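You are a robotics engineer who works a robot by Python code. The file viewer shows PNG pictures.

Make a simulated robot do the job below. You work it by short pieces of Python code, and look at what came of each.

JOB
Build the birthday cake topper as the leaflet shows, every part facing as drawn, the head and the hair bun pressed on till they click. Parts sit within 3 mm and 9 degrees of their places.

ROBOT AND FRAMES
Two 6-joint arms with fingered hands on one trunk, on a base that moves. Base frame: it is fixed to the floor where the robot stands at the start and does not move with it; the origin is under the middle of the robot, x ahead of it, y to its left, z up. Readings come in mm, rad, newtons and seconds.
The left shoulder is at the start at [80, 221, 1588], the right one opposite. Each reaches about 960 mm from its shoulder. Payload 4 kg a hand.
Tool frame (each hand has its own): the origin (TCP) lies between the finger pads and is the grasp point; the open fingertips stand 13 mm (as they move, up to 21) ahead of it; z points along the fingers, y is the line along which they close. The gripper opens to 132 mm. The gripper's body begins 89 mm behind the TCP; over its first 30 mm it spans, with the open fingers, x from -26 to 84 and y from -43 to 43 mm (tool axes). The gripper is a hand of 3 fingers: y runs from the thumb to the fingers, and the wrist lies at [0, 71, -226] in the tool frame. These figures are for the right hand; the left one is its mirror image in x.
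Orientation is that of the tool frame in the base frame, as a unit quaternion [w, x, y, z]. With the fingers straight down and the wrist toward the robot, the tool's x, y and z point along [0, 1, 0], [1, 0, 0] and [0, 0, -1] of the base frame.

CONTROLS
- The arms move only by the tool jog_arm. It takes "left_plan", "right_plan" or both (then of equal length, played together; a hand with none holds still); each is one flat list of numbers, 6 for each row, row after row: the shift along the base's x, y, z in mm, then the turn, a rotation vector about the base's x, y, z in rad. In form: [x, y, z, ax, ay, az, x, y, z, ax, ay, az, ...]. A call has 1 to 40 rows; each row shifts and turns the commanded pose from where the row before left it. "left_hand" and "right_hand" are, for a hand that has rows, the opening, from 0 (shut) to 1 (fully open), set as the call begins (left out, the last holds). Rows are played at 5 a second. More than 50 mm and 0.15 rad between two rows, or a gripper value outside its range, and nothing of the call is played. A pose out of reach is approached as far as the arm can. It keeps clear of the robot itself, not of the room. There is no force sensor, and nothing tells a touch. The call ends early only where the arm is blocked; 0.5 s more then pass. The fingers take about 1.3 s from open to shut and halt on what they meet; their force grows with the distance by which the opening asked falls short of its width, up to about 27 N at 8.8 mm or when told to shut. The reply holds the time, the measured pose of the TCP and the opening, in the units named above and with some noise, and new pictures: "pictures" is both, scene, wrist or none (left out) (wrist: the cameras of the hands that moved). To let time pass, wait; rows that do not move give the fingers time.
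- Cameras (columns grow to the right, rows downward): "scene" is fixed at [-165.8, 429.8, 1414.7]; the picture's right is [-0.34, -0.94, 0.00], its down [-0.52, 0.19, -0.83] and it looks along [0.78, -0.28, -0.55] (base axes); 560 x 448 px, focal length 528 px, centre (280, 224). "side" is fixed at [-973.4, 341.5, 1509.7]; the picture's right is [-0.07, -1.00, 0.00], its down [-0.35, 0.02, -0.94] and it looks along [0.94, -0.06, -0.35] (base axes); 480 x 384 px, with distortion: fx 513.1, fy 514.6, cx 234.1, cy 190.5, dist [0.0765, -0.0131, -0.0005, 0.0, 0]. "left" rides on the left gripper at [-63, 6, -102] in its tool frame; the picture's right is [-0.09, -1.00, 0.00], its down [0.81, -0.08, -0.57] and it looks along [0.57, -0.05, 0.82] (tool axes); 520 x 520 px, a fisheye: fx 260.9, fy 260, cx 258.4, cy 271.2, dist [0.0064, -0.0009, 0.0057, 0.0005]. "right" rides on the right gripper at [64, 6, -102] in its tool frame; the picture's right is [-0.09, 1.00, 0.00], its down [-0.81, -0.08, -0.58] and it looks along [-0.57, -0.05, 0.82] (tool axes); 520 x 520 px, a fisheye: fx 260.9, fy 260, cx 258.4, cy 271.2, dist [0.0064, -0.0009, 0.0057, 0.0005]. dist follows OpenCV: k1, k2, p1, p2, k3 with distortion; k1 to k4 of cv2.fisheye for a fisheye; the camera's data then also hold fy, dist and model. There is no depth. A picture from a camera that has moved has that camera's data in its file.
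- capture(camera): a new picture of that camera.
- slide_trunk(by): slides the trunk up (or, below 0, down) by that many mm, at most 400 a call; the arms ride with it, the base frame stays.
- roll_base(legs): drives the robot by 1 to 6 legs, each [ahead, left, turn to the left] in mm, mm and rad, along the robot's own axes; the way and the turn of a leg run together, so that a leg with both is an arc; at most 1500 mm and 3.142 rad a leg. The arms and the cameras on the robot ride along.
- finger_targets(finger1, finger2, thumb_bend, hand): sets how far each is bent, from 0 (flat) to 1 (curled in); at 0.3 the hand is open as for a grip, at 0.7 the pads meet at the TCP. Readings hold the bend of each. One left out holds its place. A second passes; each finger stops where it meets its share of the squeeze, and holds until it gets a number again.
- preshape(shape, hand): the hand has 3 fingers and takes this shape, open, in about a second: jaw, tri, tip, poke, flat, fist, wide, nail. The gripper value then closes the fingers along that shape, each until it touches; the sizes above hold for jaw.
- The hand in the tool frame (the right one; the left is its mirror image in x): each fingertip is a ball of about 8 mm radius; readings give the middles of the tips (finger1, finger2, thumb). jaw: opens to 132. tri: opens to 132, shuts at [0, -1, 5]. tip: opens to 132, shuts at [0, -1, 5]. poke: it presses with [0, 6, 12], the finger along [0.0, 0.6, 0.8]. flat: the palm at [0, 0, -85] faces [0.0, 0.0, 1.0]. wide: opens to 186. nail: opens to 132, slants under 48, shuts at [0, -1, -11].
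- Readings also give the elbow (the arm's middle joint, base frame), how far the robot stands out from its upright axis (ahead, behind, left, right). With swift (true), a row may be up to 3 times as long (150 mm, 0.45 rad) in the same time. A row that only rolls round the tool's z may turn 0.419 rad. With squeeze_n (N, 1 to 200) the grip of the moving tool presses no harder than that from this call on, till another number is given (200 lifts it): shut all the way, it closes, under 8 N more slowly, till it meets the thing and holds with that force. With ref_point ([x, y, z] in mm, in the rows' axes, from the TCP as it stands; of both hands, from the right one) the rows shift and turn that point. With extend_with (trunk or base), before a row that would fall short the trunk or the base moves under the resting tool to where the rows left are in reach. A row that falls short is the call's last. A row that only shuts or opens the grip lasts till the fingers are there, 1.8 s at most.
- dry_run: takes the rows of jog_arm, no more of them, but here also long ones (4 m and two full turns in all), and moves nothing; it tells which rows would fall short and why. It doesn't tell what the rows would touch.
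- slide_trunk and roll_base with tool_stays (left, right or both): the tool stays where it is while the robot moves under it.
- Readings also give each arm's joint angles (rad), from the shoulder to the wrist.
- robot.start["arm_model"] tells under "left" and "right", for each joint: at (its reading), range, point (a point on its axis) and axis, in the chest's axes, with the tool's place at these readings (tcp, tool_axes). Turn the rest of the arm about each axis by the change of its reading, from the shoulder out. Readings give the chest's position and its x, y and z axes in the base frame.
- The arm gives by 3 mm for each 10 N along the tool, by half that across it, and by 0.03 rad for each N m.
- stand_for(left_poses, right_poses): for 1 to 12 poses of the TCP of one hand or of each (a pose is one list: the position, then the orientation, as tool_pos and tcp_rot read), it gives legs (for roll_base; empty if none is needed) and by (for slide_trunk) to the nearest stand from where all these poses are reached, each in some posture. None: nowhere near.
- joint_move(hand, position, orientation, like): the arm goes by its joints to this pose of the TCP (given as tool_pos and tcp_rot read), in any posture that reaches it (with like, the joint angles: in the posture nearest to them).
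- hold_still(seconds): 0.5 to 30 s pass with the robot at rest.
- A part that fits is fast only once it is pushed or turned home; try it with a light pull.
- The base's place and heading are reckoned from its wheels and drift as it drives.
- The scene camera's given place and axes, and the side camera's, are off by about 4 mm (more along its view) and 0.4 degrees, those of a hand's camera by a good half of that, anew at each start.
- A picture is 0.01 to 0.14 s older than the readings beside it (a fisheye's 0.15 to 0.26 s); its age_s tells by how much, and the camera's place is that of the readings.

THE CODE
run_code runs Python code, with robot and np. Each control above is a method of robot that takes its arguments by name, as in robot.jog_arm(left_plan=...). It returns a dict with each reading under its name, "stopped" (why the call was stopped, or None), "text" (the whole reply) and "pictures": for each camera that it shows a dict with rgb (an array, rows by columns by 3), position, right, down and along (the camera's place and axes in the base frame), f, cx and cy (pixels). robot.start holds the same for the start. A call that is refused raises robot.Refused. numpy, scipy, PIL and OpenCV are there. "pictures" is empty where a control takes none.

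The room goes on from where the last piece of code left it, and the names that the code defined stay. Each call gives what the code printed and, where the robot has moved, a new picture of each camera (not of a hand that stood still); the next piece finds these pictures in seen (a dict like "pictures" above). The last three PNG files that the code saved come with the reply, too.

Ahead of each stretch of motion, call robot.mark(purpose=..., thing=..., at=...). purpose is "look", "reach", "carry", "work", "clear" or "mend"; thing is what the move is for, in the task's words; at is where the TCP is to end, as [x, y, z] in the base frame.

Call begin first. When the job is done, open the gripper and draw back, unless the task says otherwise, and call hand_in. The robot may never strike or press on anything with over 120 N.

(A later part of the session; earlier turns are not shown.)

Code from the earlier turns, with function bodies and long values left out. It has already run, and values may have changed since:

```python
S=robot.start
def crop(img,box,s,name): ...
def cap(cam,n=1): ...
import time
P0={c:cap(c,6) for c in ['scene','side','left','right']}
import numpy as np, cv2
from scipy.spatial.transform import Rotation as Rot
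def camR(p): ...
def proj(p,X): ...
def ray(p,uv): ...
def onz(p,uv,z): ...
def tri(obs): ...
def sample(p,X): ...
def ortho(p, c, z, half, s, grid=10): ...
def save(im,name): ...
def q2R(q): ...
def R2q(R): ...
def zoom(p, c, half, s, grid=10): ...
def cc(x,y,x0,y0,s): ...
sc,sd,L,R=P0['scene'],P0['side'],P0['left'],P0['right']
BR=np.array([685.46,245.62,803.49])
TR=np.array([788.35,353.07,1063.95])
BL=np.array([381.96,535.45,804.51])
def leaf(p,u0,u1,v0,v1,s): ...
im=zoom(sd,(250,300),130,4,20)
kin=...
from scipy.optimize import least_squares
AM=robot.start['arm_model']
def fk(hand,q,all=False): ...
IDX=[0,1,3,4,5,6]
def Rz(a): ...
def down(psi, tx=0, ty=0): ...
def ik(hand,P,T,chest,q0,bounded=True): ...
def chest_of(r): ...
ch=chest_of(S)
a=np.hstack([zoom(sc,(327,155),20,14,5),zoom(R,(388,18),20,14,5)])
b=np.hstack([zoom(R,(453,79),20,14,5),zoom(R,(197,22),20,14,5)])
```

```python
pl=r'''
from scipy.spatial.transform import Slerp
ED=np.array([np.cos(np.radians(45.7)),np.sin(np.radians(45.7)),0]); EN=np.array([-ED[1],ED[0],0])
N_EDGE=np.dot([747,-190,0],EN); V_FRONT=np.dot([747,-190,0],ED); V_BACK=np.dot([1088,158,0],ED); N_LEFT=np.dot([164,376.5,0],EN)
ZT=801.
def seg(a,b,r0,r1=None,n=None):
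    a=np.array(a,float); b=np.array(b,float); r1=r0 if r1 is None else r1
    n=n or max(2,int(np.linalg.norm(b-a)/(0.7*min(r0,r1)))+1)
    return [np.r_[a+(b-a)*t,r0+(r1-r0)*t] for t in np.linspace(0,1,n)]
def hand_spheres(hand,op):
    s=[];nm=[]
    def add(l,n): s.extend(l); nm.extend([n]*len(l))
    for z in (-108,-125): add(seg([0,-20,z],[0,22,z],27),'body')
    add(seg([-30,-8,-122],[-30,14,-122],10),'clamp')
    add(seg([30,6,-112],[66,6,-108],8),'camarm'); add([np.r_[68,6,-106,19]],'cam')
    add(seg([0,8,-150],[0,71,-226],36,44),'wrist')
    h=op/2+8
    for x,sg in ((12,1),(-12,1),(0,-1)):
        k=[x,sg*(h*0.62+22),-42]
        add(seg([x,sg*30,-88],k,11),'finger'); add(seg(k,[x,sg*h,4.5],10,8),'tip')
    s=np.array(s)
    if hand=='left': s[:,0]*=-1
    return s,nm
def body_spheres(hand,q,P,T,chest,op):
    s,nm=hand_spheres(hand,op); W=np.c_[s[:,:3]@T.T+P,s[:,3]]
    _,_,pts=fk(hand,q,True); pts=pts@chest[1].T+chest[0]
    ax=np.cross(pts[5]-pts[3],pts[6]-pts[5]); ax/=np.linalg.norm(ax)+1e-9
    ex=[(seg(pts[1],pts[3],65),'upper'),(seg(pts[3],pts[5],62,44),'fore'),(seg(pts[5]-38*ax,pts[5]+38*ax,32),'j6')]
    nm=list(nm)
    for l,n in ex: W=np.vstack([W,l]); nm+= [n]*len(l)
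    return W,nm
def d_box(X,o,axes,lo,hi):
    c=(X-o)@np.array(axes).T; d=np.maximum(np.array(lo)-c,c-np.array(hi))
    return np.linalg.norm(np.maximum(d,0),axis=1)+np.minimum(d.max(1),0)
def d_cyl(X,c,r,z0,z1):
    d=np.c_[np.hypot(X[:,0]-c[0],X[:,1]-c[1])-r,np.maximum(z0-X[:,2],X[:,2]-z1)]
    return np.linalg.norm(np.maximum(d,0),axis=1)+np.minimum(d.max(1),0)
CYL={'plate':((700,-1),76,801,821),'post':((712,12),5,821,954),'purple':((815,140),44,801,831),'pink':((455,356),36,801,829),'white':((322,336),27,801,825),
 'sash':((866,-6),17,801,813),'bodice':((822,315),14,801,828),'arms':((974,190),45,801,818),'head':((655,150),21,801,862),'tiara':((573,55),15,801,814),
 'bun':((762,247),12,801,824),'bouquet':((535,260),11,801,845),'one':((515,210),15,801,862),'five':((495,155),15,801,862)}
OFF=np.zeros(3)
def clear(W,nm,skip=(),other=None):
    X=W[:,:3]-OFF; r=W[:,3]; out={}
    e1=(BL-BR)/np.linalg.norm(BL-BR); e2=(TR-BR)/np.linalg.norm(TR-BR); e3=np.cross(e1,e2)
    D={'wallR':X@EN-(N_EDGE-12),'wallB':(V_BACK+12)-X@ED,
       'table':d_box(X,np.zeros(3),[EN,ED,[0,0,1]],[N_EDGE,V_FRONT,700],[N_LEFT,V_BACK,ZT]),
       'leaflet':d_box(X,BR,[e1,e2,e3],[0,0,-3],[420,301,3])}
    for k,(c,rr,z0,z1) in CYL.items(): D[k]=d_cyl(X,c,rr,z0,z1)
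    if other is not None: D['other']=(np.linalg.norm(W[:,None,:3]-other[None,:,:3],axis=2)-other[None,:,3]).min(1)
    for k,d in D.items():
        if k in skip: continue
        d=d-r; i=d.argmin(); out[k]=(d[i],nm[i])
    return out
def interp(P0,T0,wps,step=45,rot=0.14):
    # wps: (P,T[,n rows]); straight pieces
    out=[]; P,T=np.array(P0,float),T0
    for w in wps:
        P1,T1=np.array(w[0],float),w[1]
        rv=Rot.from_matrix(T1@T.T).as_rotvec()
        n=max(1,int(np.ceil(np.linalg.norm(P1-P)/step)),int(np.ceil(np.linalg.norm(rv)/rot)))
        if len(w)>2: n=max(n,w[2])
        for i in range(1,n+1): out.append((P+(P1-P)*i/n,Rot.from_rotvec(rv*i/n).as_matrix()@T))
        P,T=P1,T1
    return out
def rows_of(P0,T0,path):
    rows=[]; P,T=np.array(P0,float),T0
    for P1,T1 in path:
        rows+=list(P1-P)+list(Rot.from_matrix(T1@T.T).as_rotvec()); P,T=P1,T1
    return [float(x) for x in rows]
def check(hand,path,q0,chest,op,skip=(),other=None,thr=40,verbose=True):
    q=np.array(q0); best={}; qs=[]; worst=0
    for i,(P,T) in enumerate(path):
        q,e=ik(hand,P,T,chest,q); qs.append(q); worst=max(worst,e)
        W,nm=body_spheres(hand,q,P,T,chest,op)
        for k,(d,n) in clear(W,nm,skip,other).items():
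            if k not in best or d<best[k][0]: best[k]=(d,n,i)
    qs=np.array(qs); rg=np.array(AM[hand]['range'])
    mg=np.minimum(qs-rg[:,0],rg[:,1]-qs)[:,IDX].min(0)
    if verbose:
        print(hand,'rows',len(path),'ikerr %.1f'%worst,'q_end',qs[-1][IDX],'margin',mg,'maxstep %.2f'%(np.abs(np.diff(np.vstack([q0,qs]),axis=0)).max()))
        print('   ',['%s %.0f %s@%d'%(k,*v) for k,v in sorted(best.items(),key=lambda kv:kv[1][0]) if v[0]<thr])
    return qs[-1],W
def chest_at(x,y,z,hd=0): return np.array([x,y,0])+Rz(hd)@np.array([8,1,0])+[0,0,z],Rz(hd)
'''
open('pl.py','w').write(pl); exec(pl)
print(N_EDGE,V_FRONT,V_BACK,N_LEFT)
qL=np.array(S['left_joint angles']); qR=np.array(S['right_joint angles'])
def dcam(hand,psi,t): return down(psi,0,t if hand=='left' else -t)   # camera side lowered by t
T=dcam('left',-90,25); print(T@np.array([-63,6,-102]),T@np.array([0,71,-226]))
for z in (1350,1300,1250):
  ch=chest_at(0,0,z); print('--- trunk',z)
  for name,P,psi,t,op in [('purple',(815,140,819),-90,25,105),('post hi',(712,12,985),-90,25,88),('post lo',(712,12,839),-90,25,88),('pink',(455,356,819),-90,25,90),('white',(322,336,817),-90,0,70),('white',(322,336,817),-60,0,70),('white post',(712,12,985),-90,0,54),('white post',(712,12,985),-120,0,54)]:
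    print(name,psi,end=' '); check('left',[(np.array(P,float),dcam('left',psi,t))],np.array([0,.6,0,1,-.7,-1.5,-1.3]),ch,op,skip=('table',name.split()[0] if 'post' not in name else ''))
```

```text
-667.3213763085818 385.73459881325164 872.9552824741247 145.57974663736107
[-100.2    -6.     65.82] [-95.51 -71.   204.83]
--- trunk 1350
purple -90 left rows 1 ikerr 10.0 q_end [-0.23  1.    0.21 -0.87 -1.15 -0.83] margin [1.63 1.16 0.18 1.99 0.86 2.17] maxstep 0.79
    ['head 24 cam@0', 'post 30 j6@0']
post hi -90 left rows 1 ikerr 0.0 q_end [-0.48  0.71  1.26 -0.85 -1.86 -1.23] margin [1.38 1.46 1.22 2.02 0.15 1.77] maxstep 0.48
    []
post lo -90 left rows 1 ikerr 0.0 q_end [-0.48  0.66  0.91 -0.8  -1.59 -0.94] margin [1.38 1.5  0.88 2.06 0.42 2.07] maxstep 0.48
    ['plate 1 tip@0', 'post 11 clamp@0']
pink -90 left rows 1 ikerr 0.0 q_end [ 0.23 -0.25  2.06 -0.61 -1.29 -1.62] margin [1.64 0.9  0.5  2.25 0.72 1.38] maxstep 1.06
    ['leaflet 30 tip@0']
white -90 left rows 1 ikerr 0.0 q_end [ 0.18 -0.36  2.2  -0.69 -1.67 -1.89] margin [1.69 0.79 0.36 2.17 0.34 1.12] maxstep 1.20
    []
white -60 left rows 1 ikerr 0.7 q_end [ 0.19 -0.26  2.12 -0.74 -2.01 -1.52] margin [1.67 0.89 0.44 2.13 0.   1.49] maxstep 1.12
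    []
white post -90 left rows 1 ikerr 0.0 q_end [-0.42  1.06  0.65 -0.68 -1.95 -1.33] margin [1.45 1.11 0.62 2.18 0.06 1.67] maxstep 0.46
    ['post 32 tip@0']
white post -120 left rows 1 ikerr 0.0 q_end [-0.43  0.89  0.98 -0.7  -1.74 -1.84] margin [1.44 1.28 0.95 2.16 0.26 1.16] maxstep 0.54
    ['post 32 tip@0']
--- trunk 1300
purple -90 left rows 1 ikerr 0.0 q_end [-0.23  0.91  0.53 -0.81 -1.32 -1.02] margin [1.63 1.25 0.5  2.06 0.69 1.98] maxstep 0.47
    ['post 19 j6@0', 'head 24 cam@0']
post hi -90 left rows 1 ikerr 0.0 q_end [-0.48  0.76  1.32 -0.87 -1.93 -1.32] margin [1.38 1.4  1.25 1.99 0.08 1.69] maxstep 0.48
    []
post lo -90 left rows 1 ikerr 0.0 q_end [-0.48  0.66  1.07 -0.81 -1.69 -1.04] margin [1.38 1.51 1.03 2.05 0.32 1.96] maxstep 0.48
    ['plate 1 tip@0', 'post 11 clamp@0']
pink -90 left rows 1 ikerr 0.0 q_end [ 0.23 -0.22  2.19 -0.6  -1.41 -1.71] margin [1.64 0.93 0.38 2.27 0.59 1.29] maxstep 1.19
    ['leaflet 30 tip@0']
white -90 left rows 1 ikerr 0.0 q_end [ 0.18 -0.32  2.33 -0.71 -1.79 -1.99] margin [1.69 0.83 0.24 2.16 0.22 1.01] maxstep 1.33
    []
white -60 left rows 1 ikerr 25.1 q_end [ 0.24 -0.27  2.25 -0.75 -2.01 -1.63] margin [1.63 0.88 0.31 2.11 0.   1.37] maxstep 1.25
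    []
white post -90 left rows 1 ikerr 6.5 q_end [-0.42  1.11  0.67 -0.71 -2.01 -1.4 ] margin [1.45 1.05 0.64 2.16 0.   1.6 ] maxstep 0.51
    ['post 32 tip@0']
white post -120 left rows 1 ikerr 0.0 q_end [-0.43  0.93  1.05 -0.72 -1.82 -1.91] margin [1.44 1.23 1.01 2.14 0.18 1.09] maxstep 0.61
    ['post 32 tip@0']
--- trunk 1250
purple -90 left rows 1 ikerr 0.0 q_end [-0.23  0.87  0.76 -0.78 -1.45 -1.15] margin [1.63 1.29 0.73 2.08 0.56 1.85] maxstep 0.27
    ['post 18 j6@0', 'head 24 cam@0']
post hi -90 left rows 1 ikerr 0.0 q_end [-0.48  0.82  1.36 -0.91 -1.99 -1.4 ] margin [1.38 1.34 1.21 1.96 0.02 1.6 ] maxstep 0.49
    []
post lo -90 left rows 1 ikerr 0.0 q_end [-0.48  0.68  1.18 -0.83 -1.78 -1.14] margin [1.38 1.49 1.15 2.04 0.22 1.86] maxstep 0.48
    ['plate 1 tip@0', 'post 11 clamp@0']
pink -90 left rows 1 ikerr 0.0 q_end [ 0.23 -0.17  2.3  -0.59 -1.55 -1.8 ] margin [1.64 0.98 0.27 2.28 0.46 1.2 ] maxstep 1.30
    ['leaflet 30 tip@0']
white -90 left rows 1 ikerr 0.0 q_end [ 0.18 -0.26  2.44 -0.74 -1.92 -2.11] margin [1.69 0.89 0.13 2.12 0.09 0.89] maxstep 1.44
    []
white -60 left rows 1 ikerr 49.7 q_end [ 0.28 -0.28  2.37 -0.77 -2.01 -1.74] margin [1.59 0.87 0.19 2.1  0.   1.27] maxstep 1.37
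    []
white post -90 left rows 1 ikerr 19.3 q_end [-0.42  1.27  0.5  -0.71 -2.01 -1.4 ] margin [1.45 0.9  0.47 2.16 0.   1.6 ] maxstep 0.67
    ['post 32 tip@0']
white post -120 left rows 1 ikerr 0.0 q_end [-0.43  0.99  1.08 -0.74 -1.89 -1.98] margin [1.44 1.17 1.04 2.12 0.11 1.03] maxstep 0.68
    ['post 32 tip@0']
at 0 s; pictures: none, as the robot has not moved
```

```python
CAMT={'right':(np.array([64,6,-102.]),np.array([[-0.09,1,0],[-0.81,-0.08,-0.58],[-0.57,-0.05,0.82]])),
      'left':(np.array([-63,6,-102.]),np.array([[-0.09,-1,0],[0.81,-0.08,-0.57],[0.57,-0.05,0.82]]))}
for h in CAMT:
    T=q2R(S[h+'_tcp_rot']); p=S['pictures'][h]
    CAMT[h]=(T.T@(p['position']-np.array(S[h+'_tool_pos'])),camR(p)@T); print(h,CAMT[h][0],CAMT[h][1].ravel()*100)
def vcam(hand,P,T):
    p=dict(S['pictures'][hand]); p['position']=P+T@CAMT[hand][0]; M=CAMT[hand][1]@T.T
    p['right'],p['down'],p['along']=M; return p
chA=chest_at(0,0,1330); chB=chest_at(190,-20,1300); ch0=chest_at(0,0,1588)
# left arm envelopes at the post
env=[]
for chx,lst in ((chA,[(-120,25,839),(-120,25,985)]),(chB,[(-29,0,905),(-29,0,985),(72,0,920),(-134,0,940),(-134,0,1050),(-60,0,1000)])):
    for psi,t,z in lst:
        P=np.array([712,12,z],float); T=dcam('left',psi,t)
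        q,e=ik('left',P,T,chx,np.array([0,.6,0,1,-.5*np.sign(-psi),-1.5,np.radians(psi)*.7])); print(psi,z,q[IDX],'%.1f'%e)
        env.append(body_spheres('left',q,P,T,chx,60)[0])
env=np.vstack(env)
rng=np.random.default_rng(0); res=[]
post=np.array([[712,12,821],[712,12,953],[712,12,1035.]])
t0=time.time()
while time.time()-t0<40:
    P=np.array([rng.uniform(430,640),rng.uniform(-260,-60),rng.uniform(840,1060)])
    T=Rot.random(random_state=rng).as_matrix()
    c=vcam('right',P,T); uv=proj(c,post)
    if not all((np.hypot(u-259,v-268)<235) and ((v<200) or (175<u<360 and v<400)) for u,v in uv): continue
    if c['position'][2]>1100: continue
    ok=True; mg=9; cl=999; q=qR; qs=[]
    for chx in (chA,chB):
        q,e=ik('right',P,T,chx,q)
        if e>1: ok=False;break
        rg=np.array(AM['right']['range']); mg=min(mg,np.minimum(q-rg[:,0],rg[:,1]-q)[IDX].min()); qs.append(q)
        W,nm=body_spheres('right',q,P,T,chx,132); cl=min(cl,min(v[0] for v in clear(W,nm,other=env).values()))
    if ok and cl>35 and mg>0.15 and min(qq[1] for qq in qs)>-0.25: res.append((np.linalg.norm(c['position']-post[1]),P,T,mg,cl,qs,uv,c['position']))
res.sort(key=lambda r:r[0])
for r in res[:14]: print('%.0f'%r[0],r[1],'z',r[2][:,2],'y',r[2][:,1],'%.2f %.0f'%(r[3],r[4]),r[5][0][IDX],r[5][1][IDX],'cam',r[7],'turn %.0f'%np.degrees(Rot.from_matrix(r[2]@down(0).T).magnitude()))
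```

```text
right [  64.3     5.41 -101.52] [ -9.35  99.56  -0.04 -81.41  -7.66 -57.55 -57.31  -5.35  81.78]
left [ -63.91    4.14 -101.23] [ -9.1  -99.59  -0.11  81.47  -7.38 -57.51  57.26  -5.32  81.8 ]
-120 839 [-0.41  0.5   1.24 -0.67 -1.3  -1.49] 0.0
-120 985 [-0.41  0.61  1.5  -0.65 -1.59 -1.71] 0.0
-29 905 [-0.41  1.2   0.03 -0.06 -2.01 -0.11] 131.8
-29 985 [-0.41  1.29  0.03 -0.07 -2.01 -0.13] 176.9
72 920 [-0.27  0.37  1.82  0.81 -2.01  1.97] 21.5
-134 940 [-0.55  0.39  1.91 -0.75 -1.99 -2.21] 0.0
-134 1050 [-0.56  0.51  1.98 -0.84 -2.01 -2.39] 49.5
-60 1000 [-0.42  0.33  1.78 -0.7  -2.01 -1.17] 221.7
at 0 s; pictures: none, as the robot has not moved
```

```python
def ik_an(hand,P,T,chest):
    # closed-form seed (elbow down, wrist unflipped), ignoring limits
    cp,cR=chest; Pc=cR.T@(np.array(P,float)-cp); Tc=cR.T@T
    sg=1 if hand=='left' else -1
    sh=np.array([74.,220.8*sg,0.5]); w=Pc+Tc@np.array([0,71,-226.]); d=w-sh
    phi=np.arctan2(d[1],d[0]); rho=np.hypot(d[0],d[1]); D=np.linalg.norm(d); a,b=377.,344.
    if D>a+b-0.5: return None,D
    al=np.arctan2(rho,-d[2]); A=np.arccos((a*a+D*D-b*b)/(2*a*D)); B=np.arccos((b*b+D*D-a*a)/(2*b*D))
    fa=al+B; f=np.array([np.sin(fa)*np.cos(phi),np.sin(fa)*np.sin(phi),-np.cos(fa)])
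    g=Tc@np.array([0,-np.sin(np.radians(40)),np.cos(np.radians(40))])
    return dict(J1=phi,J2=al-A,J4=A+B,J6=np.arccos(f@g)),D
for bx,by in ((175,-20),(190,-20),(200,-50)):
    print('base',bx,by)
    for z in (900,970,1030):
        s=''
        for psi in range(-180,180,20):
            j,D=ik_an('left',(712,12,z),down(psi),chest_at(bx,by,1588))
            s+=' %5s'%('far' if j is None else '%.2f'%j['J6'])
        print(z,s)
print('psi ',''.join(' %5d'%p for p in range(-180,180,20)))
ch=lambda z:chest_at(180,-20,z)
for name,P,T in [('purple',(815,140,819),dcam('left',-120,25)),('pink',(455,356,819),dcam('left',90,25)),('pink',(455,356,819),dcam('left',-120,25)),('pink',(455,356,819),dcam('left',20,25)),('white',(322,336,817),down(60)),('white',(322,336,817),down(120)),
   ('sash',(866,-6,814),down(-175)),('sashp',(712,12,970),down(-29)),('bodice',(822,315,822),down(-44)),('arms',(979,196,816),down(-160)),('head',(655,150,826),down(35)),('head',(655,150,826),down(-145)),('tiara',(573,55,800),down(-20)),('tiara',(573,55,800),down(160)),('bun',(762,247,818),down(-134)),('bouq',(535,260,840),down(-90))]:
    s=''
    for z in (1588,1520,1450,1380,1300):
        j,D=ik_an('left',P,T,ch(z)); s+=' | far %d        '%D if j is None else ' | %5.2f %5.2f %4.2f %4.2f'%(j['J1'],j['J2'],j['J4'],j['J6'])
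    print('%-7s'%name,s)
```

```text
base 175 -20
900   0.69  0.88  1.10  1.30  1.46  1.55  1.56   far   far   far  1.57  1.53  1.42  1.25  1.04  0.83  0.65  0.59
970   0.89  1.06  1.27  1.48  1.66  1.81  1.91  1.97  1.98  1.96  1.89  1.77  1.62  1.43  1.22  1.01  0.85  0.80
1030   1.05  1.21  1.41  1.62  1.81  1.97  2.09  2.17  2.19  2.15  2.07  1.93  1.76  1.56  1.36  1.16  1.02  0.98
base 190 -20
900   0.71  0.90  1.12  1.33  1.49  1.60  1.66  1.66  1.65  1.67  1.65  1.57  1.44  1.26  1.05  0.83  0.66  0.60
970   0.90  1.08  1.29  1.50  1.69  1.84  1.95  2.01  2.02  1.99  1.92  1.79  1.63  1.43  1.22  1.01  0.86  0.81
1030   1.06  1.23  1.43  1.64  1.83  2.00  2.12  2.20  2.22  2.18  2.08  1.94  1.77  1.57  1.36  1.17  1.03  0.99
base 200 -50
900   0.70  0.89  1.11  1.32  1.50  1.64  1.73  1.77  1.78  1.77  1.73  1.63  1.50  1.31  1.10  0.88  0.69  0.61
970   0.89  1.06  1.28  1.49  1.69  1.85  1.97  2.04  2.07  2.04  1.97  1.84  1.68  1.48  1.27  1.06  0.89  0.82
1030   1.06  1.21  1.41  1.63  1.83  2.00  2.14  2.23  2.26  2.22  2.13  1.99  1.82  1.62  1.41  1.21  1.05  0.99
psi    -180  -160  -140  -120  -100   -80   -60   -40   -20     0    20    40    60    80   100   120   140   160
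purple   | -0.17  0.56 0.22 0.53 | -0.17  0.35 0.80 0.70 | -0.17  0.28 1.11 0.87 | -0.17  0.26 1.33 1.04 | -0.17  0.29 1.53 1.23
pink     |  0.66  0.23 0.74 1.71 |  0.66  0.12 1.09 1.94 |  0.66  0.07 1.35 2.14 |  0.66  0.06 1.57 2.33 |  0.66  0.10 1.76 2.54
pink     |  1.08 -0.31 1.24 0.40 |  1.08 -0.41 1.53 0.51 |  1.08 -0.48 1.78 0.65 |  1.08 -0.51 2.00 0.82 |  1.08 -0.50 2.23 1.03
pink     |  0.29  0.05 0.95 1.74 |  0.29 -0.04 1.26 1.96 |  0.29 -0.09 1.51 2.15 |  0.29 -0.10 1.73 2.34 |  0.29 -0.06 1.93 2.55
white    |  1.12 -0.21 1.24 1.73 |  1.12 -0.29 1.51 1.92 |  1.12 -0.33 1.75 2.12 |  1.12 -0.34 1.96 2.32 |  1.12 -0.30 2.17 2.57
white    |  1.45 -0.26 1.27 1.60 |  1.45 -0.34 1.55 1.78 |  1.45 -0.39 1.79 1.96 |  1.45 -0.40 2.00 2.13 |  1.45 -0.36 2.21 2.35
sash     | far 794         | far 749         | -0.38  0.76 0.41 0.59 | -0.38  0.67 0.77 0.84 | -0.38  0.66 1.01 1.06
sashp    | -0.41  0.65 0.65 2.00 | -0.41  0.61 0.92 2.22 | -0.41  0.62 1.10 2.42 | -0.41  0.67 1.23 2.59 | -0.41  0.76 1.33 2.78
bodice   | far 818         | far 775         | far 734         |  0.10  0.84 0.50 1.80 |  0.10  0.80 0.80 2.02
arms     | far 849         | far 807         | far 768         | far 733         | -0.05  0.96 0.48 0.82
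head     | -0.02  0.47 0.47 1.54 | -0.02  0.34 0.89 1.81 | -0.02  0.29 1.17 2.02 | -0.02  0.29 1.37 2.20 | -0.02  0.34 1.55 2.39
head     | -0.27  0.12 0.96 0.76 | -0.27  0.04 1.26 0.93 | -0.27  0.01 1.50 1.10 | -0.27  0.02 1.69 1.27 | -0.27  0.07 1.88 1.47
tiara    | -0.43  0.40 0.50 1.59 | -0.43  0.26 0.93 1.88 | -0.43  0.20 1.21 2.11 | -0.43  0.19 1.43 2.31 | -0.43  0.22 1.62 2.54
tiara    | -0.46 -0.04 1.04 0.31 | -0.46 -0.13 1.34 0.52 | -0.46 -0.18 1.59 0.72 | -0.46 -0.19 1.80 0.92 | -0.46 -0.15 2.01 1.17
bun      | -0.01  0.50 0.40 0.61 | -0.01  0.35 0.86 0.82 | -0.01  0.30 1.14 1.00 | -0.01  0.29 1.35 1.18 | -0.01  0.33 1.54 1.37
bouq     | -0.05 -0.10 1.23 1.27 | -0.05 -0.16 1.49 1.42 | -0.05 -0.19 1.72 1.57 | -0.05 -0.18 1.91 1.73 | -0.05 -0.11 2.10 1.92
at 0 s; pictures: none, as the robot has not moved
```

```python
def ik_full(hand,P,T,chest):
    j,D=ik_an(hand,P,T,chest)
    if j is None: return None
    best=None
    for q5,q7 in ((0,0),(-.8,-1.6),(.8,1.6),(-.8,-2.6),(.8,2.6)):
        q0=np.array([j['J1']*(1 if hand=='left' else -1),j['J2']-0.105,0,j['J4']-0.1,q5,-min(j['J6'],2.0),q7])
        q,e=ik(hand,P,T,chest,q0)
        if e<1 and q[5]<0: return q
    return None
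chB=chest_at(180,-20,1588)
env=[]
for psi,t,z in [(-120,25,860),(-120,25,985),(-29,0,915),(-29,0,960),(72,0,920),(72,0,985),(-134,0,940),(-134,0,1040),(-80,0,985),(136,0,1020)]:
    P=np.array([712,12,z],float); T=dcam('left',psi,t); q=ik_full('left',P,T,chB)
    print(psi,z,None if q is None else q[IDX])
    if q is not None: env.append(body_spheres('left',q,P,T,chB,60)[0])
env=np.vstack(env)
rng=np.random.default_rng(1); res=[]; t0=time.time(); nn=0
while time.time()-t0<45:
    cpos=np.array([rng.uniform(420,640),rng.uniform(-280,-40),rng.uniform(880,1120)])
    T=Rot.random(random_state=rng).as_matrix(); 
    if T[2,2]>0.1: continue
    P=cpos-T@CAMT['right'][0]
    c=vcam('right',P,T); uv=proj(c,post)
    if not all((np.hypot(u-259,v-268)<225) and ((v<200) or (165<u<370 and v<410)) for u,v in uv): continue
    j,D=ik_an('right',P,T,chB)
    if j is None or D>700 or j['J6']>1.85 or j['J6']<0.3 or j['J2']<-0.2: continue
    s,nm=hand_spheres('right',132); W=np.c_[s[:,:3]@T.T+P,s[:,3]]
    cl=min(v[0] for v in clear(W,nm,other=env).values())
    if cl<35: continue
    if any(min(v[0] for v in clear(W-[0,0,dz,0],nm).values())<30 for dz in (100,200,300)): continue
    res.append((np.linalg.norm(cpos-post[1]),P,T,cl,j,uv,cpos,np.degrees(Rot.from_matrix(T@down(0).T).magnitude())))
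res.sort(key=lambda r:r[0]+r[7]*0.4)
print(len(res))
for r in res[:14]: print('%.0f'%r[0],r[1],'z',r[2][:,2],'y',r[2][:,1],'%.0f'%(r[3]),np.array(list(r[4].values())),'cam',r[6],'turn %.0f'%r[7],r[5].ravel().round())
```

```text
-120 860 [-0.55  0.12  1.09 -0.87 -1.01 -0.97]
-120 985 [-0.55  0.02  1.59 -0.74 -1.29 -1.29]
-29 915 [-0.41  0.68  0.45 -0.06 -1.83 -0.09]
-29 960 None
72 920 [-0.25  0.33  1.05  0.7  -1.47  1.4 ]
72 985 [-0.25  0.29  1.3   0.7  -1.63  1.54]
-134 940 [-0.54  0.25  1.23 -0.69 -1.36 -1.69]
-134 1040 [-0.54  0.23  1.54 -0.67 -1.59 -1.87]
-80 985 [-0.51  0.42  1.1  -0.56 -1.96 -0.99]
136 1020 [-0.34  0.11  1.64  0.3  -1.12  2.67]
217
276 [ 608.9  -135.61  937.35] z [ 0.75  0.64 -0.17] y [ 0.64 -0.77 -0.03] 55 [-0.4  -0.02  0.83  1.66] cam [ 545.86 -198.85 1017.95] turn 93 [231. 238. 208. 137. 192.  60.]
282 [ 599.13 -126.61  960.26] z [ 0.65  0.74 -0.18] y [ 0.55 -0.3   0.78] 65 [-0.31 -0.17  1.25  1.35] cam [ 502.05 -163.96 1020.67] turn 81 [194. 219. 271. 151. 334. 104.]
282 [ 607.14 -135.31  894.13] z [ 0.66  0.74 -0.11] y [ 0.3  -0.13  0.94] 59 [-0.32 -0.08  0.92  1.02] cam [ 497.5  -169.5   929.91] turn 88 [208. 173. 321. 129. 394. 109.]
283 [ 597.17 -132.22  914.88] z [ 0.64  0.76 -0.1 ] y [ 0.58 -0.4   0.71] 51 [-0.38 -0.03  0.89  1.38] cam [ 503.04 -178.4   973.84] turn 84 [215. 212. 289. 128. 344.  74.]
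281 [ 626.85 -149.7   930.1 ] z [0.66 0.75 0.04] y [-0.08  0.02  1.  ] 65 [-0.36 -0.11  0.98  0.87] cam [ 511.36 -183.21  927.3 ] turn 103 [150. 142. 274. 131. 350. 135.]
289 [ 599.25 -124.5   964.54] z [ 0.68  0.73 -0.01] y [ 0.73 -0.68 -0.07] 44 [-0.4   0.05  0.71  1.83] cam [ 537.38 -204.82 1029.26] turn 99 [268. 277. 250. 181. 236. 107.]
294 [ 587.25 -132.82  930.62] z [ 0.72  0.69 -0.03] y [ 0.68 -0.7   0.2 ] 60 [-0.44  0.02  0.69  1.66] cam [ 510.15 -196.37  997.59] turn 94 [236. 245. 245. 143. 253.  69.]
298 [ 567.19 -113.32  902.54] z [ 0.51  0.84 -0.17] y [ 0.52 -0.14  0.84] 66 [-0.32 -0.08  0.99  1.29] cam [ 473.92 -166.6   956.69] turn 84 [255. 228. 350. 176. 414. 144.]
294 [ 549.54 -102.43  924.34] z [ 0.76  0.64 -0.14] y [ 0.63 -0.77 -0.11] 86 [-0.37 -0.12  0.81  1.66] cam [ 487.85 -171.24 1001.34] turn 96 [284. 217. 264. 117. 248.  44.]
291 [ 622.94 -149.25  954.49] z [ 0.53  0.83 -0.17] y [-0.13  0.27  0.95] 59 [-0.33 -0.16  1.26  0.9 ] cam [ 514.74 -201.51  960.01] turn 104 [175. 147. 287. 165. 359. 184.]
288 [ 641.36 -158.03  954.49] z [ 0.51  0.85 -0.1 ] y [-0.42  0.35  0.84] 43 [-0.35 -0.12  1.15  0.77] cam [ 539.01 -218.15  934.97] turn 118 [176. 107. 284. 156. 347. 193.]
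301 [ 611.64 -175.36  919.83] z [ 0.73  0.67 -0.14] y [0.12 0.07 0.99] 84 [-0.4  -0.19  1.15  0.88] cam [ 495.03 -196.09  940.85] turn 90 [191. 118. 307. 103. 381. 103.]
299 [535.45 -75.38 952.11] z [0.67 0.74 0.  ] y [ 0.74 -0.67 -0.01] 81 [-0.28 -0.11  0.81  1.73] cam [ 471.84 -154.79 1016.28] turn 98 [323. 263. 324. 164. 321.  91.]
303 [ 583.62 -143.54  963.39] z [ 0.68  0.7  -0.21] y [ 0.7  -0.71 -0.07] 46 [-0.48 -0.08  1.01  1.82] cam [ 530.97 -211.79 1047.28] turn 89 [258. 231. 239. 142. 224.  72.]
at 0 s; pictures: none, as the robot has not moved
```

```python
def frame(z,y):
    z=np.array(z,float); z/=np.linalg.norm(z); y=np.array(y,float); y-=z*(y@z); y/=np.linalg.norm(y)
    return np.c_[np.cross(y,z),y,z]
SH=np.array([180,-20,0.])
Pobs=np.array([598,-132,925.]); Tobs=frame([0.67,0.73,-0.12],[0.55,-0.42,0.72])
print(proj(vcam('right',Pobs,Tobs),post),vcam('right',Pobs,Tobs)['position'],Pobs+Tobs@[0,71,-226])
cmd={'left':(np.array(S['left_tool_pos']),down(0,0,0)),'right':(np.array(S['right_tool_pos']),down(0))}
cmd['left']=(cmd['left'][0],q2R(S['left_tcp_rot']))
Tsk=dcam('left',-120,25)
pL=interp(*cmd['left'],[(np.array([805,140,950.])-SH,Tsk,16)]); pR=interp(*cmd['right'],[(Pobs-SH,Tobs,len(pL))])
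ch0=chest_of(S)
q1,W1=check('left',pL,qL,ch0,110,thr=80); q2,W2=check('right',pR,qR,ch0,132,thr=80)
print(robot.dry_run(left_plan=rows_of(*cmd['left'],pL),right_plan=rows_of(*cmd['right'],pR))['text'])
for k in (0.33,.66,1):
    for h,q,pp in (('left',q1,pL),('right',q2,pR)):
        check(h,[(pp[-1][0]+SH*k,pp[-1][1])],q,(ch0[0]+SH*k,ch0[1]),120,thr=80)
for name,wps in [('pink-120',[((600,200,950),Tsk),((455,356,900),Tsk),((455,356,819),Tsk)]),
                 ('pink-50',[((600,200,950),Tsk),((455,356,900),dcam('left',-50,25)),((455,356,819),dcam('left',-50,25))]),
                 ('white-50',[((600,200,950),Tsk),((322,336,900),dcam('left',-50,25)),((322,336,819),dcam('left',-50,25))]),
                 ('white+30',[((600,200,950),Tsk),((500,250,920),dcam('left',-50,25)),((322,336,900),dcam('left',30,25)),((322,336,819),dcam('left',30,25))]),
                 ('purple',[((805,140,950),Tsk),((815,140,819),Tsk)]),]:
    path=[(np.array(p,float)-SH,T) for p,T in wps]
    print(name,robot.dry_run(left_plan=rows_of(*cmd['left'],path))['text'])
```

```text
[[207.   210.48]
 [280.96 128.62]
 [337.35  74.77]] [ 502.26 -173.04  985.16] [ 486.58 -325.89 1003.17]
left rows 16 ikerr 0.0 q_end [-0.17  0.16  1.32 -0.65 -0.94 -1.52] margin [1.7  1.31 0.95 2.21 0.21 1.48] maxstep 0.11
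    []
right rows 16 ikerr 13.5 q_end [ 0.35 -0.19  1.21  0.98 -1.41 -1.15] margin [1.51 0.96 0.65 1.88 0.   1.85] maxstep 0.21
    ['wallR 42 j6@0']
right hand would fall short: row 1, 2, 3, 4, 5, 6, 7, 8, 9, 10, 11, 12, 13, 14 (row 1: joint 5 at its end (1 is at the shoulder); short by 13.0 mm and 0.087 rad; another posture of the arm reaches the last pose; with extend_with the robot looks for a place from which the rows are in reach)
left fingertips at the last pose, as now bent (base frame): [[578.0, 100.0, 942.0], [597.0, 90.0, 952.0], [662.0, 224.0, 948.0]]
right fingertips at the last pose, as now bent (base frame): [[455.0, -131.0, 988.0], [467.0, -144.0, 971.0], [376.0, -78.0, 873.0]]
left rows 1 ikerr 0.0 q_end [-0.17  0.16  1.32 -0.65 -0.94 -1.52] margin [1.7  1.31 1.24 2.21 1.06 1.48] maxstep 0.00
    ['leaflet 76 tip@0', 'head 77 tip@0', 'post 78 tip@0']
right rows 1 ikerr 0.0 q_end [ 0.35 -0.19  1.21  0.98 -1.41 -1.15] margin [1.51 0.97 1.18 1.88 0.6  1.85] maxstep 0.00
    []
left rows 1 ikerr 0.0 q_end [-0.17  0.16  1.32 -0.65 -0.94 -1.52] margin [1.7  1.31 1.24 2.21 1.06 1.48] maxstep 0.00
    ['post 57 tip@0']
right rows 1 ikerr 0.0 q_end [ 0.35 -0.19  1.21  0.98 -1.41 -1.15] margin [1.51 0.97 1.18 1.88 0.6  1.85] maxstep 0.00
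    []
left rows 1 ikerr 0.0 q_end [-0.17  0.16  1.32 -0.65 -0.94 -1.52] margin [1.7  1.31 1.24 2.21 1.06 1.48] maxstep 0.00
    ['post 77 tip@0']
right rows 1 ikerr 0.0 q_end [ 0.35 -0.19  1.21  0.98 -1.41 -1.15] margin [1.51 0.97 1.18 1.88 0.6  1.85] maxstep 0.00
    ['wallR 59 wrist@0']
pink-120 left hand would fall short: row 2, 3 (row 2: the arm would meet the robot's body; short by 132.0 mm and 0.0 rad; another posture of the arm reaches the last pose; with extend_with the robot looks for a place from which the rows are in reach)
left fingertips at the last pose, as now bent (base frame): [[228.0, 316.0, 811.0], [247.0, 305.0, 821.0], [312.0, 440.0, 817.0]]
pink-50 every row is in reach
left fingertips at the last pose, as now bent (base frame): [[314.0, 313.0, 811.0], [331.0, 327.0, 821.0], [226.0, 434.0, 817.0]]
white-50 left hand would fall short: row 2, 3 (row 2: the arm would meet the robot's body; short by 28.0 mm and 0.105 rad; no clear posture reaches the last pose from here; it does with the base 100.0 mm ahead and 0.0 to the left; it does with the tool turned by [0.175, 0.157, 0.105] rad about the base axes; with extend_with the robot looks for a place from which the rows are in reach)
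left fingertips at the last pose, as now bent (base frame): [[181.0, 293.0, 811.0], [198.0, 307.0, 821.0], [93.0, 414.0, 817.0]]
white+30 left hand would fall short: row 3, 4 (row 3: joint 5 at its end (1 is at the shoulder); short by 88.0 mm and 0.628 rad; another posture of the arm reaches the last pose; with extend_with the robot looks for a place from which the rows are in reach)
left fingertips at the last pose, as now bent (base frame): [[209.0, 385.0, 811.0], [198.0, 404.0, 821.0], [74.0, 320.0, 817.0]]
purple every row is in reach
left fingertips at the last pose, as now bent (base frame): [[588.0, 100.0, 811.0], [607.0, 89.0, 821.0], [672.0, 224.0, 817.0]]
at 0 s; pictures: scene, side
```

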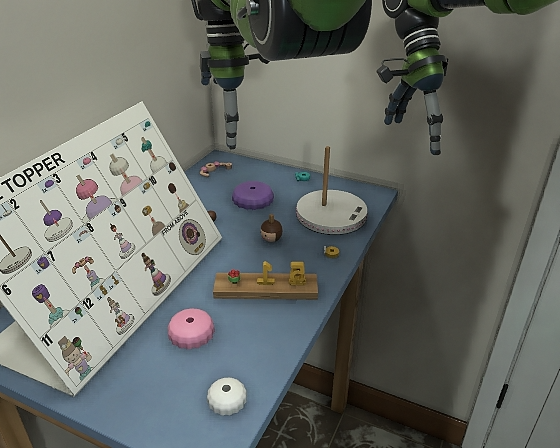

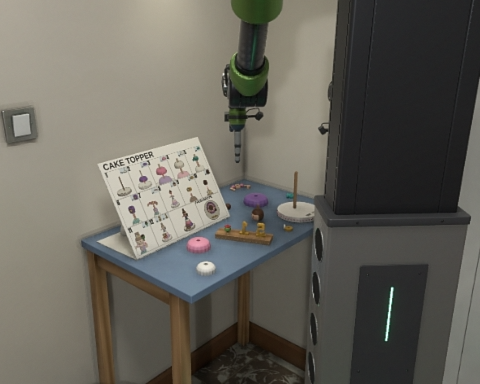

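```python
def dry(hand,path,shift=np.zeros(3)):
    path=[(np.array(p,float)-shift,T) for p,T in path]
    return robot.dry_run(**{hand+'_plan':rows_of(*cmd[hand],path)})['text'].split('\n')[0]
for t in (0,25):
  for psi in (-90,-60,-30,0,30,60,90,120):
    T=dcam('left',psi,t); j,D=ik_an('left',(322,336,819),T,chB)
    mid=[((620,250,900),dcam('left',psi/2,t)),((520,300,880),T),((322,336,880),T),((322,336,819),T)]
    print(t,psi,np.array(list(j.values())),dry('left',mid,SH)[:190])
```

```text
0 -90 [ 0.81 -0.51  1.41  0.57] left hand would fall short: row 3, 4 (row 3: the arm would meet the robot's body; short by 97.0 mm and 0.0 rad; no clear posture reaches the last pose from here; it does with the base 100.0 
0 -60 [ 0.65 -0.43  1.38  1.03] left hand would fall short: row 3, 4 (row 3: the arm would meet the robot's body; short by 77.0 mm and 0.0 rad; no clear posture reaches the last pose from here; it does with the base 100.0 
0 -30 [ 0.68 -0.35  1.34  1.34] left hand would fall short: row 1, 2, 3, 4 (row 1: joint 5 at its end (1 is at the shoulder); short by 154.0 mm and 0.262 rad; no clear posture reaches the last pose from here; it does with 
0 0 [ 0.8  -0.28  1.3   1.55] left hand would fall short: row 1, 2, 3 (row 1: joint 5 at its end (1 is at the shoulder); short by 166.0 mm and 0.244 rad; another posture of the arm reaches the last pose; with extend_with
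0 30 [ 0.95 -0.23  1.26  1.68] left hand would fall short: row 1, 2, 3, 4 (row 1: joint 5 at its end (1 is at the shoulder); short by 166.0 mm and 0.279 rad; another posture of the arm reaches the last pose; with extend_w
0 60 [ 1.12 -0.21  1.25  1.73] left hand would fall short: row 1, 2, 3 (row 1: joint 5 at its end (1 is at the shoulder); short by 153.0 mm and 0.332 rad; another posture of the arm reaches the last pose; with extend_with
0 90 [ 1.29 -0.22  1.25  1.71] every row is in reach
0 120 [ 1.45 -0.26  1.28  1.61] every row is in reach
25 -90 [ 2.08 -0.5   1.32  0.7 ] left hand would fall short: row 3, 4 (row 3: the arm would meet the robot's body; short by 161.0 mm and 0.0 rad; another posture of the arm reaches the last pose; with extend_with the robot 
25 -60 [ 1.1  -0.58  1.34  0.37] left hand would fall short: row 3, 4 (row 3: the arm would meet the robot's body; short by 57.0 mm and 0.0 rad; no clear posture reaches the last pose from here; it does with the base 100.0 
25 -30 [ 0.21 -0.49  1.32  1.29] every row is in reach
25 0 [ 0.29 -0.36  1.27  1.56] left hand would fall short: row 1, 2, 3 (row 1: joint 5 at its end (1 is at the shoulder); short by 154.0 mm and 0.314 rad; another posture of the arm reaches the last pose; with extend_with
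25 30 [ 0.47 -0.24  1.2   1.71] left hand would fall short: row 1, 2, 3, 4 (row 1: joint 5 at its end (1 is at the shoulder); short by 178.0 mm and 0.401 rad; another posture of the arm reaches the last pose; with extend_w
25 60 [ 0.69 -0.14  1.12  1.78] left hand would fall short: row 1, 2, 3, 4 (row 1: joint 5 at its end (1 is at the shoulder); short by 186.0 mm and 0.506 rad; another posture of the arm reaches the last pose; with extend_w
25 90 [ 0.92 -0.08  1.07  1.78] left hand would fall short: row 1, 2, 3 (row 1: joint 5 at its end (1 is at the shoulder); short by 183.0 mm and 0.593 rad; another posture of the arm reaches the last pose; with extend_with
25 120 [ 1.16 -0.06  1.05  1.73] left hand would fall short: row 1 (row 1: joint 5 at its end (1 is at the shoulder); short by 160.0 mm and 0.628 rad; another posture of the arm reaches the last pose; with extend_with the r
at 0 s; pictures: scene, side
```

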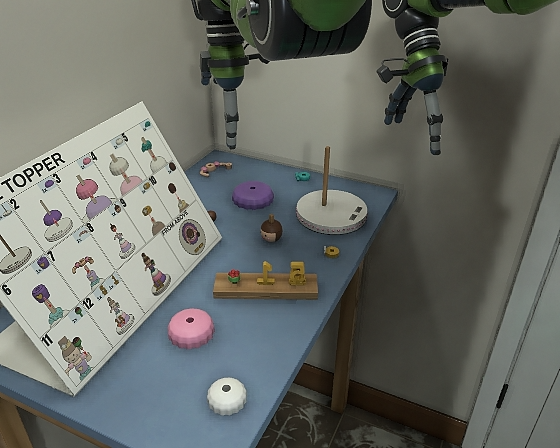

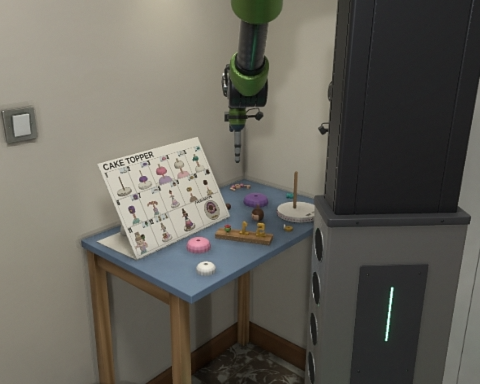

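```python
P,T=cmd['left']
w=P+T@[0,71,-226]
path=[]
for a in np.arange(1,21)*0.02:
    T1=Rot.from_rotvec([0,a,0]).as_matrix()@T; path.append((w-T1@[0,71,-226],T1))
print([round(ik('left',p,t,ch0,qL,False)[0][5],3) for p,t in path])
print(dry('left',path))
P,T=cmd['right']
for mid in [(np.array([600,-118,1000.]),Rot.from_rotvec([0.08,-0.35,0]).as_matrix()@T)]:
    pR=interp(P,T,[(*mid,4),(Pobs-SH,Tobs,12)])
    print([round(ik('right',p,t,ch0,qR,False)[0][5],3) for p,t in pR])
    check('right',pR,qR,ch0,132,thr=80); print(dry('right',pR))
```

```text
[np.float64(-1.825), np.float64(-1.845), np.float64(-1.865), np.float64(-1.885), np.float64(-1.905), np.float64(-1.925), np.float64(-1.945), np.float64(-1.966), np.float64(-1.986), np.float64(-2.006), np.float64(-2.026), np.float64(-2.046), np.float64(-2.066), np.float64(-2.086), np.float64(-2.106), np.float64(-2.126), np.float64(-2.146), np.float64(-2.166), np.float64(-2.186), np.float64(-2.206)]
left hand would fall short: row 11, 12, 13, 14, 15, 16, 17, 18, 19, 20 (row 11: joint 5 at its end (1 is at the shoulder); short by 5.0 mm and 0.017 rad; no clear posture reaches the last pose from here; it does with the base 600.0 mm ahead and 0.0 to the left; it does with the tool turned by [0.0, -0.524, 0.0] rad about the base axes; with extend_with the robot looks for a place from which the rows are in reach)
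[np.float64(-2.047), np.float64(-2.044), np.float64(-2.012), np.float64(-1.962), np.float64(-1.914), np.float64(-1.854), np.float64(-1.787), np.float64(-1.715), np.float64(-1.642), np.float64(-1.572), np.float64(-1.509), np.float64(-1.458), np.float64(-1.42), np.float64(-1.4), np.float64(-1.396), np.float64(-1.407)]
right rows 16 ikerr 8.3 q_end [ 0.35 -0.19  1.21  0.98 -1.41 -1.15] margin [1.51 0.95 0.67 1.88 0.   1.85] maxstep 0.23
    ['wallR 48 j6@0']
right hand would fall short: row 1, 2, 3, 4, 5, 6, 7, 8, 9, 10, 11, 12, 13 (row 1: joint 5 at its end (1 is at the shoulder); short by 6.0 mm and 0.087 rad; another posture of the arm reaches the last pose; with extend_with the robot looks for a place from which the rows are in reach)
at 0 s; pictures: scene, side
```

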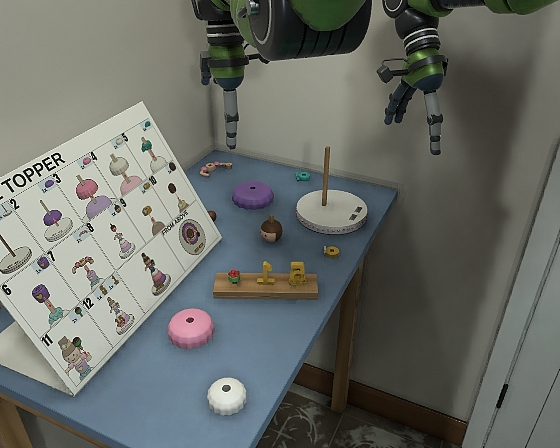

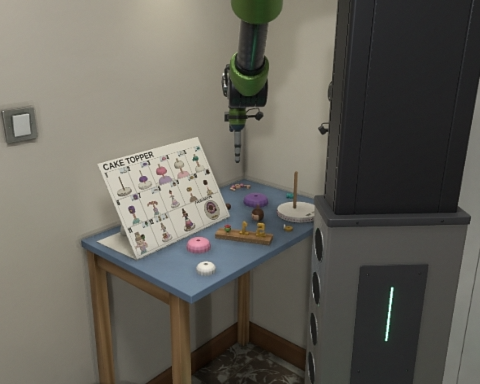

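```python
P,T=cmd['right']
mid=(P+[22,6,-22],Rot.from_rotvec([0.05,-0.27,0]).as_matrix()@T)
mid2=(np.array([590,-105,945.]),Rot.from_rotvec(0.55*Rot.from_matrix(Tobs@mid[1].T).as_rotvec()).as_matrix()@mid[1])
pR=interp(P,T,[(*mid,2),(*mid2,7),(Pobs-SH,Tobs,7)])
print([round(float(ik('right',p-[3.5,0,-3],t,ch0,qR,False)[0][5]),3) for p,t in pR])
check('right',pR,qR,ch0,132,thr=80); print(dry('right',pR),len(pR))
```

```text
[-1.974, -1.879, -1.853, -1.81, -1.757, -1.695, -1.629, -1.561, -1.494, -1.462, -1.431, -1.405, -1.389, -1.384, -1.392, -1.415]
right rows 16 ikerr 0.0 q_end [ 0.35 -0.19  1.21  0.98 -1.41 -1.15] margin [1.51 0.97 0.66 1.88 0.06 1.85] maxstep 0.15
    ['wallR 48 j6@0']
every row is in reach 16
at 0 s; pictures: scene, side
```

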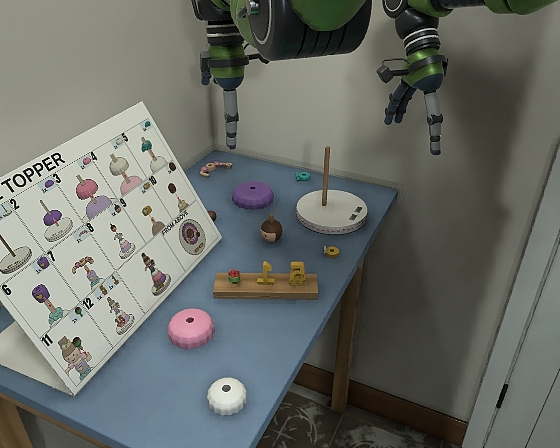

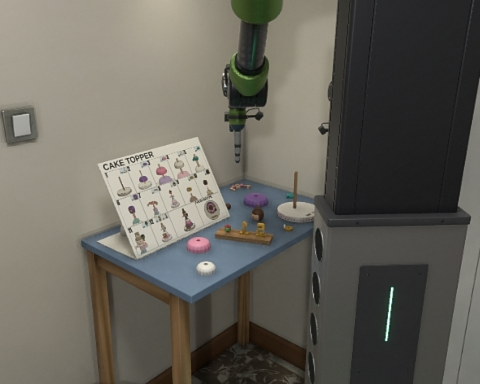

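```python
LOG=[]; last=S
def report(r,hands=('left',)):
    global last
    last=r; LOG.append(r)
    print('t',r['clock'],'stopped',r['stopped'],'chest',r['chest position'],'base',r['robot x, y, heading'])
    for h in hands:
        P=np.array(r[h+'_tool_pos']); T=q2R(r[h+'_tcp_rot'])
        print(h,P,'err',P-cmd[h][0],'rot(deg)',np.degrees(Rot.from_matrix(T@cmd[h][1].T).as_rotvec()),'open',r[h+'_opening'],'tips',r[h+'_fingertips'],'q',np.array(r[h+'_joint angles'])[IDX])
def go(left=None,right=None,lh=None,rh=None,**kw):
    a={}
    if left: a['left_plan']=rows_of(*cmd['left'],left)
    if right: a['right_plan']=rows_of(*cmd['right'],right)
    if lh is not None: a['left_hand']=float(lh)
    if rh is not None: a['right_hand']=float(rh)
    r=robot.jog_arm(**a,**kw)
    if left: cmd['left']=left[-1]
    if right: cmd['right']=right[-1]
    report(r,[h for h,p in (('left',left),('right',right)) if p])
    if r['stopped']: print(r['text'])
    return r
V={'s0':P0['scene'],'d0':P0['side'],'L0':P0['left'],'R0':P0['right']}
robot.mark(purpose='reach',thing='purple skirt tier',at=[815,140,819])
r=go(left=pL,right=pR,lh=112/132)
print(r['text'])
V['L1']=cap('left',3); V['R1']=cap('right',3)
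```

```text
t 4.5 stopped None chest [2.6, 0.3, 1587.6] base [-1.7, -1.4, -0.0]
left [623.2 161.4 950. ] err [-1.8  1.4  0. ] rot(deg) [-0.02 -0.1  -0.03] open 111.4 tips [[-12.0, 63.7, 4.9], [12.0, 63.5, 5.0], [-0.2, -64.9, 4.5]] q [-0.17  0.14  1.34 -0.65 -0.95 -1.52]
right [ 415.8 -112.1  925.1] err [-2.2 -0.1  0.1] rot(deg) [-0.03  0.14  0.18] open 132.0 tips [[12.6, 73.9, 4.8], [-11.4, 74.4, 5.3], [-0.1, -74.9, 3.6]] q [ 0.36 -0.19  1.23  0.97 -1.42 -1.15]
clock: 4.5
left_tool_pos: [623.2, 161.4, 950.0]
left_tcp_rot: [0.056, 0.943, -0.253, 0.21]
left_opening: 111.4
left_shape: jaw
left_bend: [0.36, 0.36, 0.36]
left_fingertips: [[-12.0, 63.7, 4.9], [12.0, 63.5, 5.0], [-0.2, -64.9, 4.5]]
left_joint angles: [-0.169, 0.145, 0.0, 1.344, -0.649, -0.946, -1.524]
left_elbow: [169.5, 209.8, 1222.9]
right_tool_pos: [415.8, -112.1, 925.1]
right_tcp_rot: [-0.008, 0.511, 0.547, 0.662]
right_opening: 132.0
right_shape: jaw
right_bend: [0.3, 0.3, 0.3]
right_fingertips: [[12.6, 73.9, 4.8], [-11.4, 74.4, 5.3], [-0.1, -74.9, 3.6]]
right_joint angles: [0.365, -0.194, 0.0, 1.225, 0.974, -1.419, -1.154]
right_elbow: [46.0, -207.7, 1211.3]
left joints allow a turn about the tool's z of: [0.698, -5.061]
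right joints allow a turn about the tool's z of: [1.571, -1.396]
trunk travel left (down, up): [-840.0, 0.0]
robot x, y, heading: [-1.7, -1.4, -0.0]
stands out: [673.0, 290.0, 303.0, 369.0]
chest position: [2.6, 0.3, 1587.6]
chest axes: [[1.0, 0.0, -0.0016], [0.0, 1.0, 0.0001], [0.0016, -0.0001, 1.0]]
at 5 s; pictures: scene, right, left, side
```

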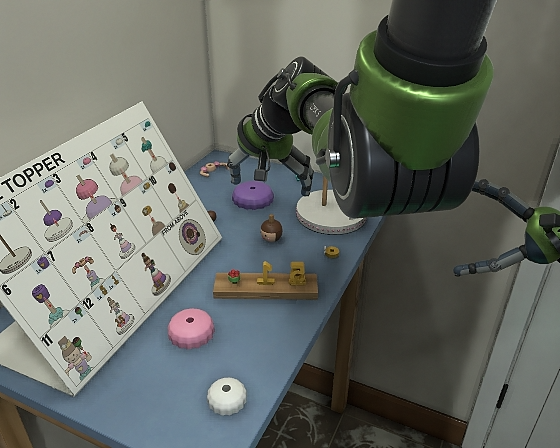

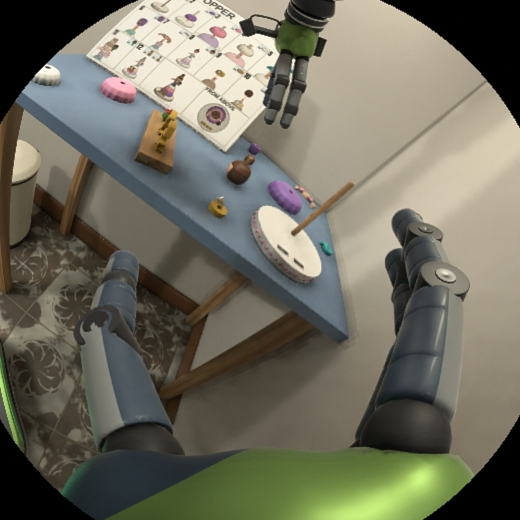

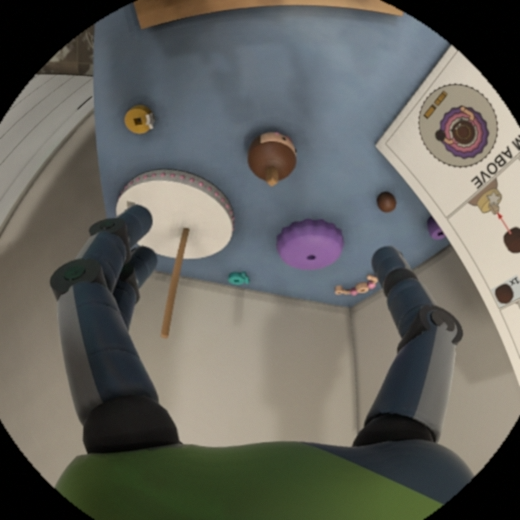

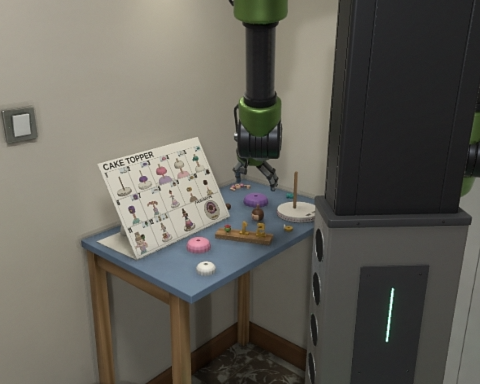

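```python
V['s1']=seen['scene']; V['d1']=seen['side']
robot.mark(purpose='reach',thing='purple skirt tier',at=[805,140,950])
r=robot.roll_base(legs=[[180,-20,0]])
for h in cmd: cmd[h]=(cmd[h][0]+SH,cmd[h][1])
report(r,('left','right')); print(r['chest axes'])
V['L2']=cap('left',3); V['R2']=cap('right',3)
```

```text
t 7.1 stopped None chest [176.3, -20.1, 1587.7] base [176.1, -22.6, -0.009]
left [797.5 138.5 950.9] err [-7.5 -1.5  0.9] rot(deg) [ 0.02 -0.26 -0.38] open 111.4 tips [[-12.0, 63.7, 4.9], [12.0, 63.5, 5.0], [-0.2, -64.9, 4.5]] q [-0.17  0.14  1.34 -0.65 -0.95 -1.52]
right [ 587.7 -134.2  925.7] err [-10.3  -2.2   0.7] rot(deg) [-0.    0.03 -0.1 ] open 132.0 tips [[12.6, 73.9, 4.8], [-11.4, 74.4, 5.3], [-0.1, -74.9, 3.6]] q [ 0.37 -0.2   1.23  0.97 -1.42 -1.15]
[[1.0, -0.005, -0.0006], [0.005, 1.0, 0.0001], [0.0006, -0.0001, 1.0]]
at 7 s; pictures: scene, right, left, side
```

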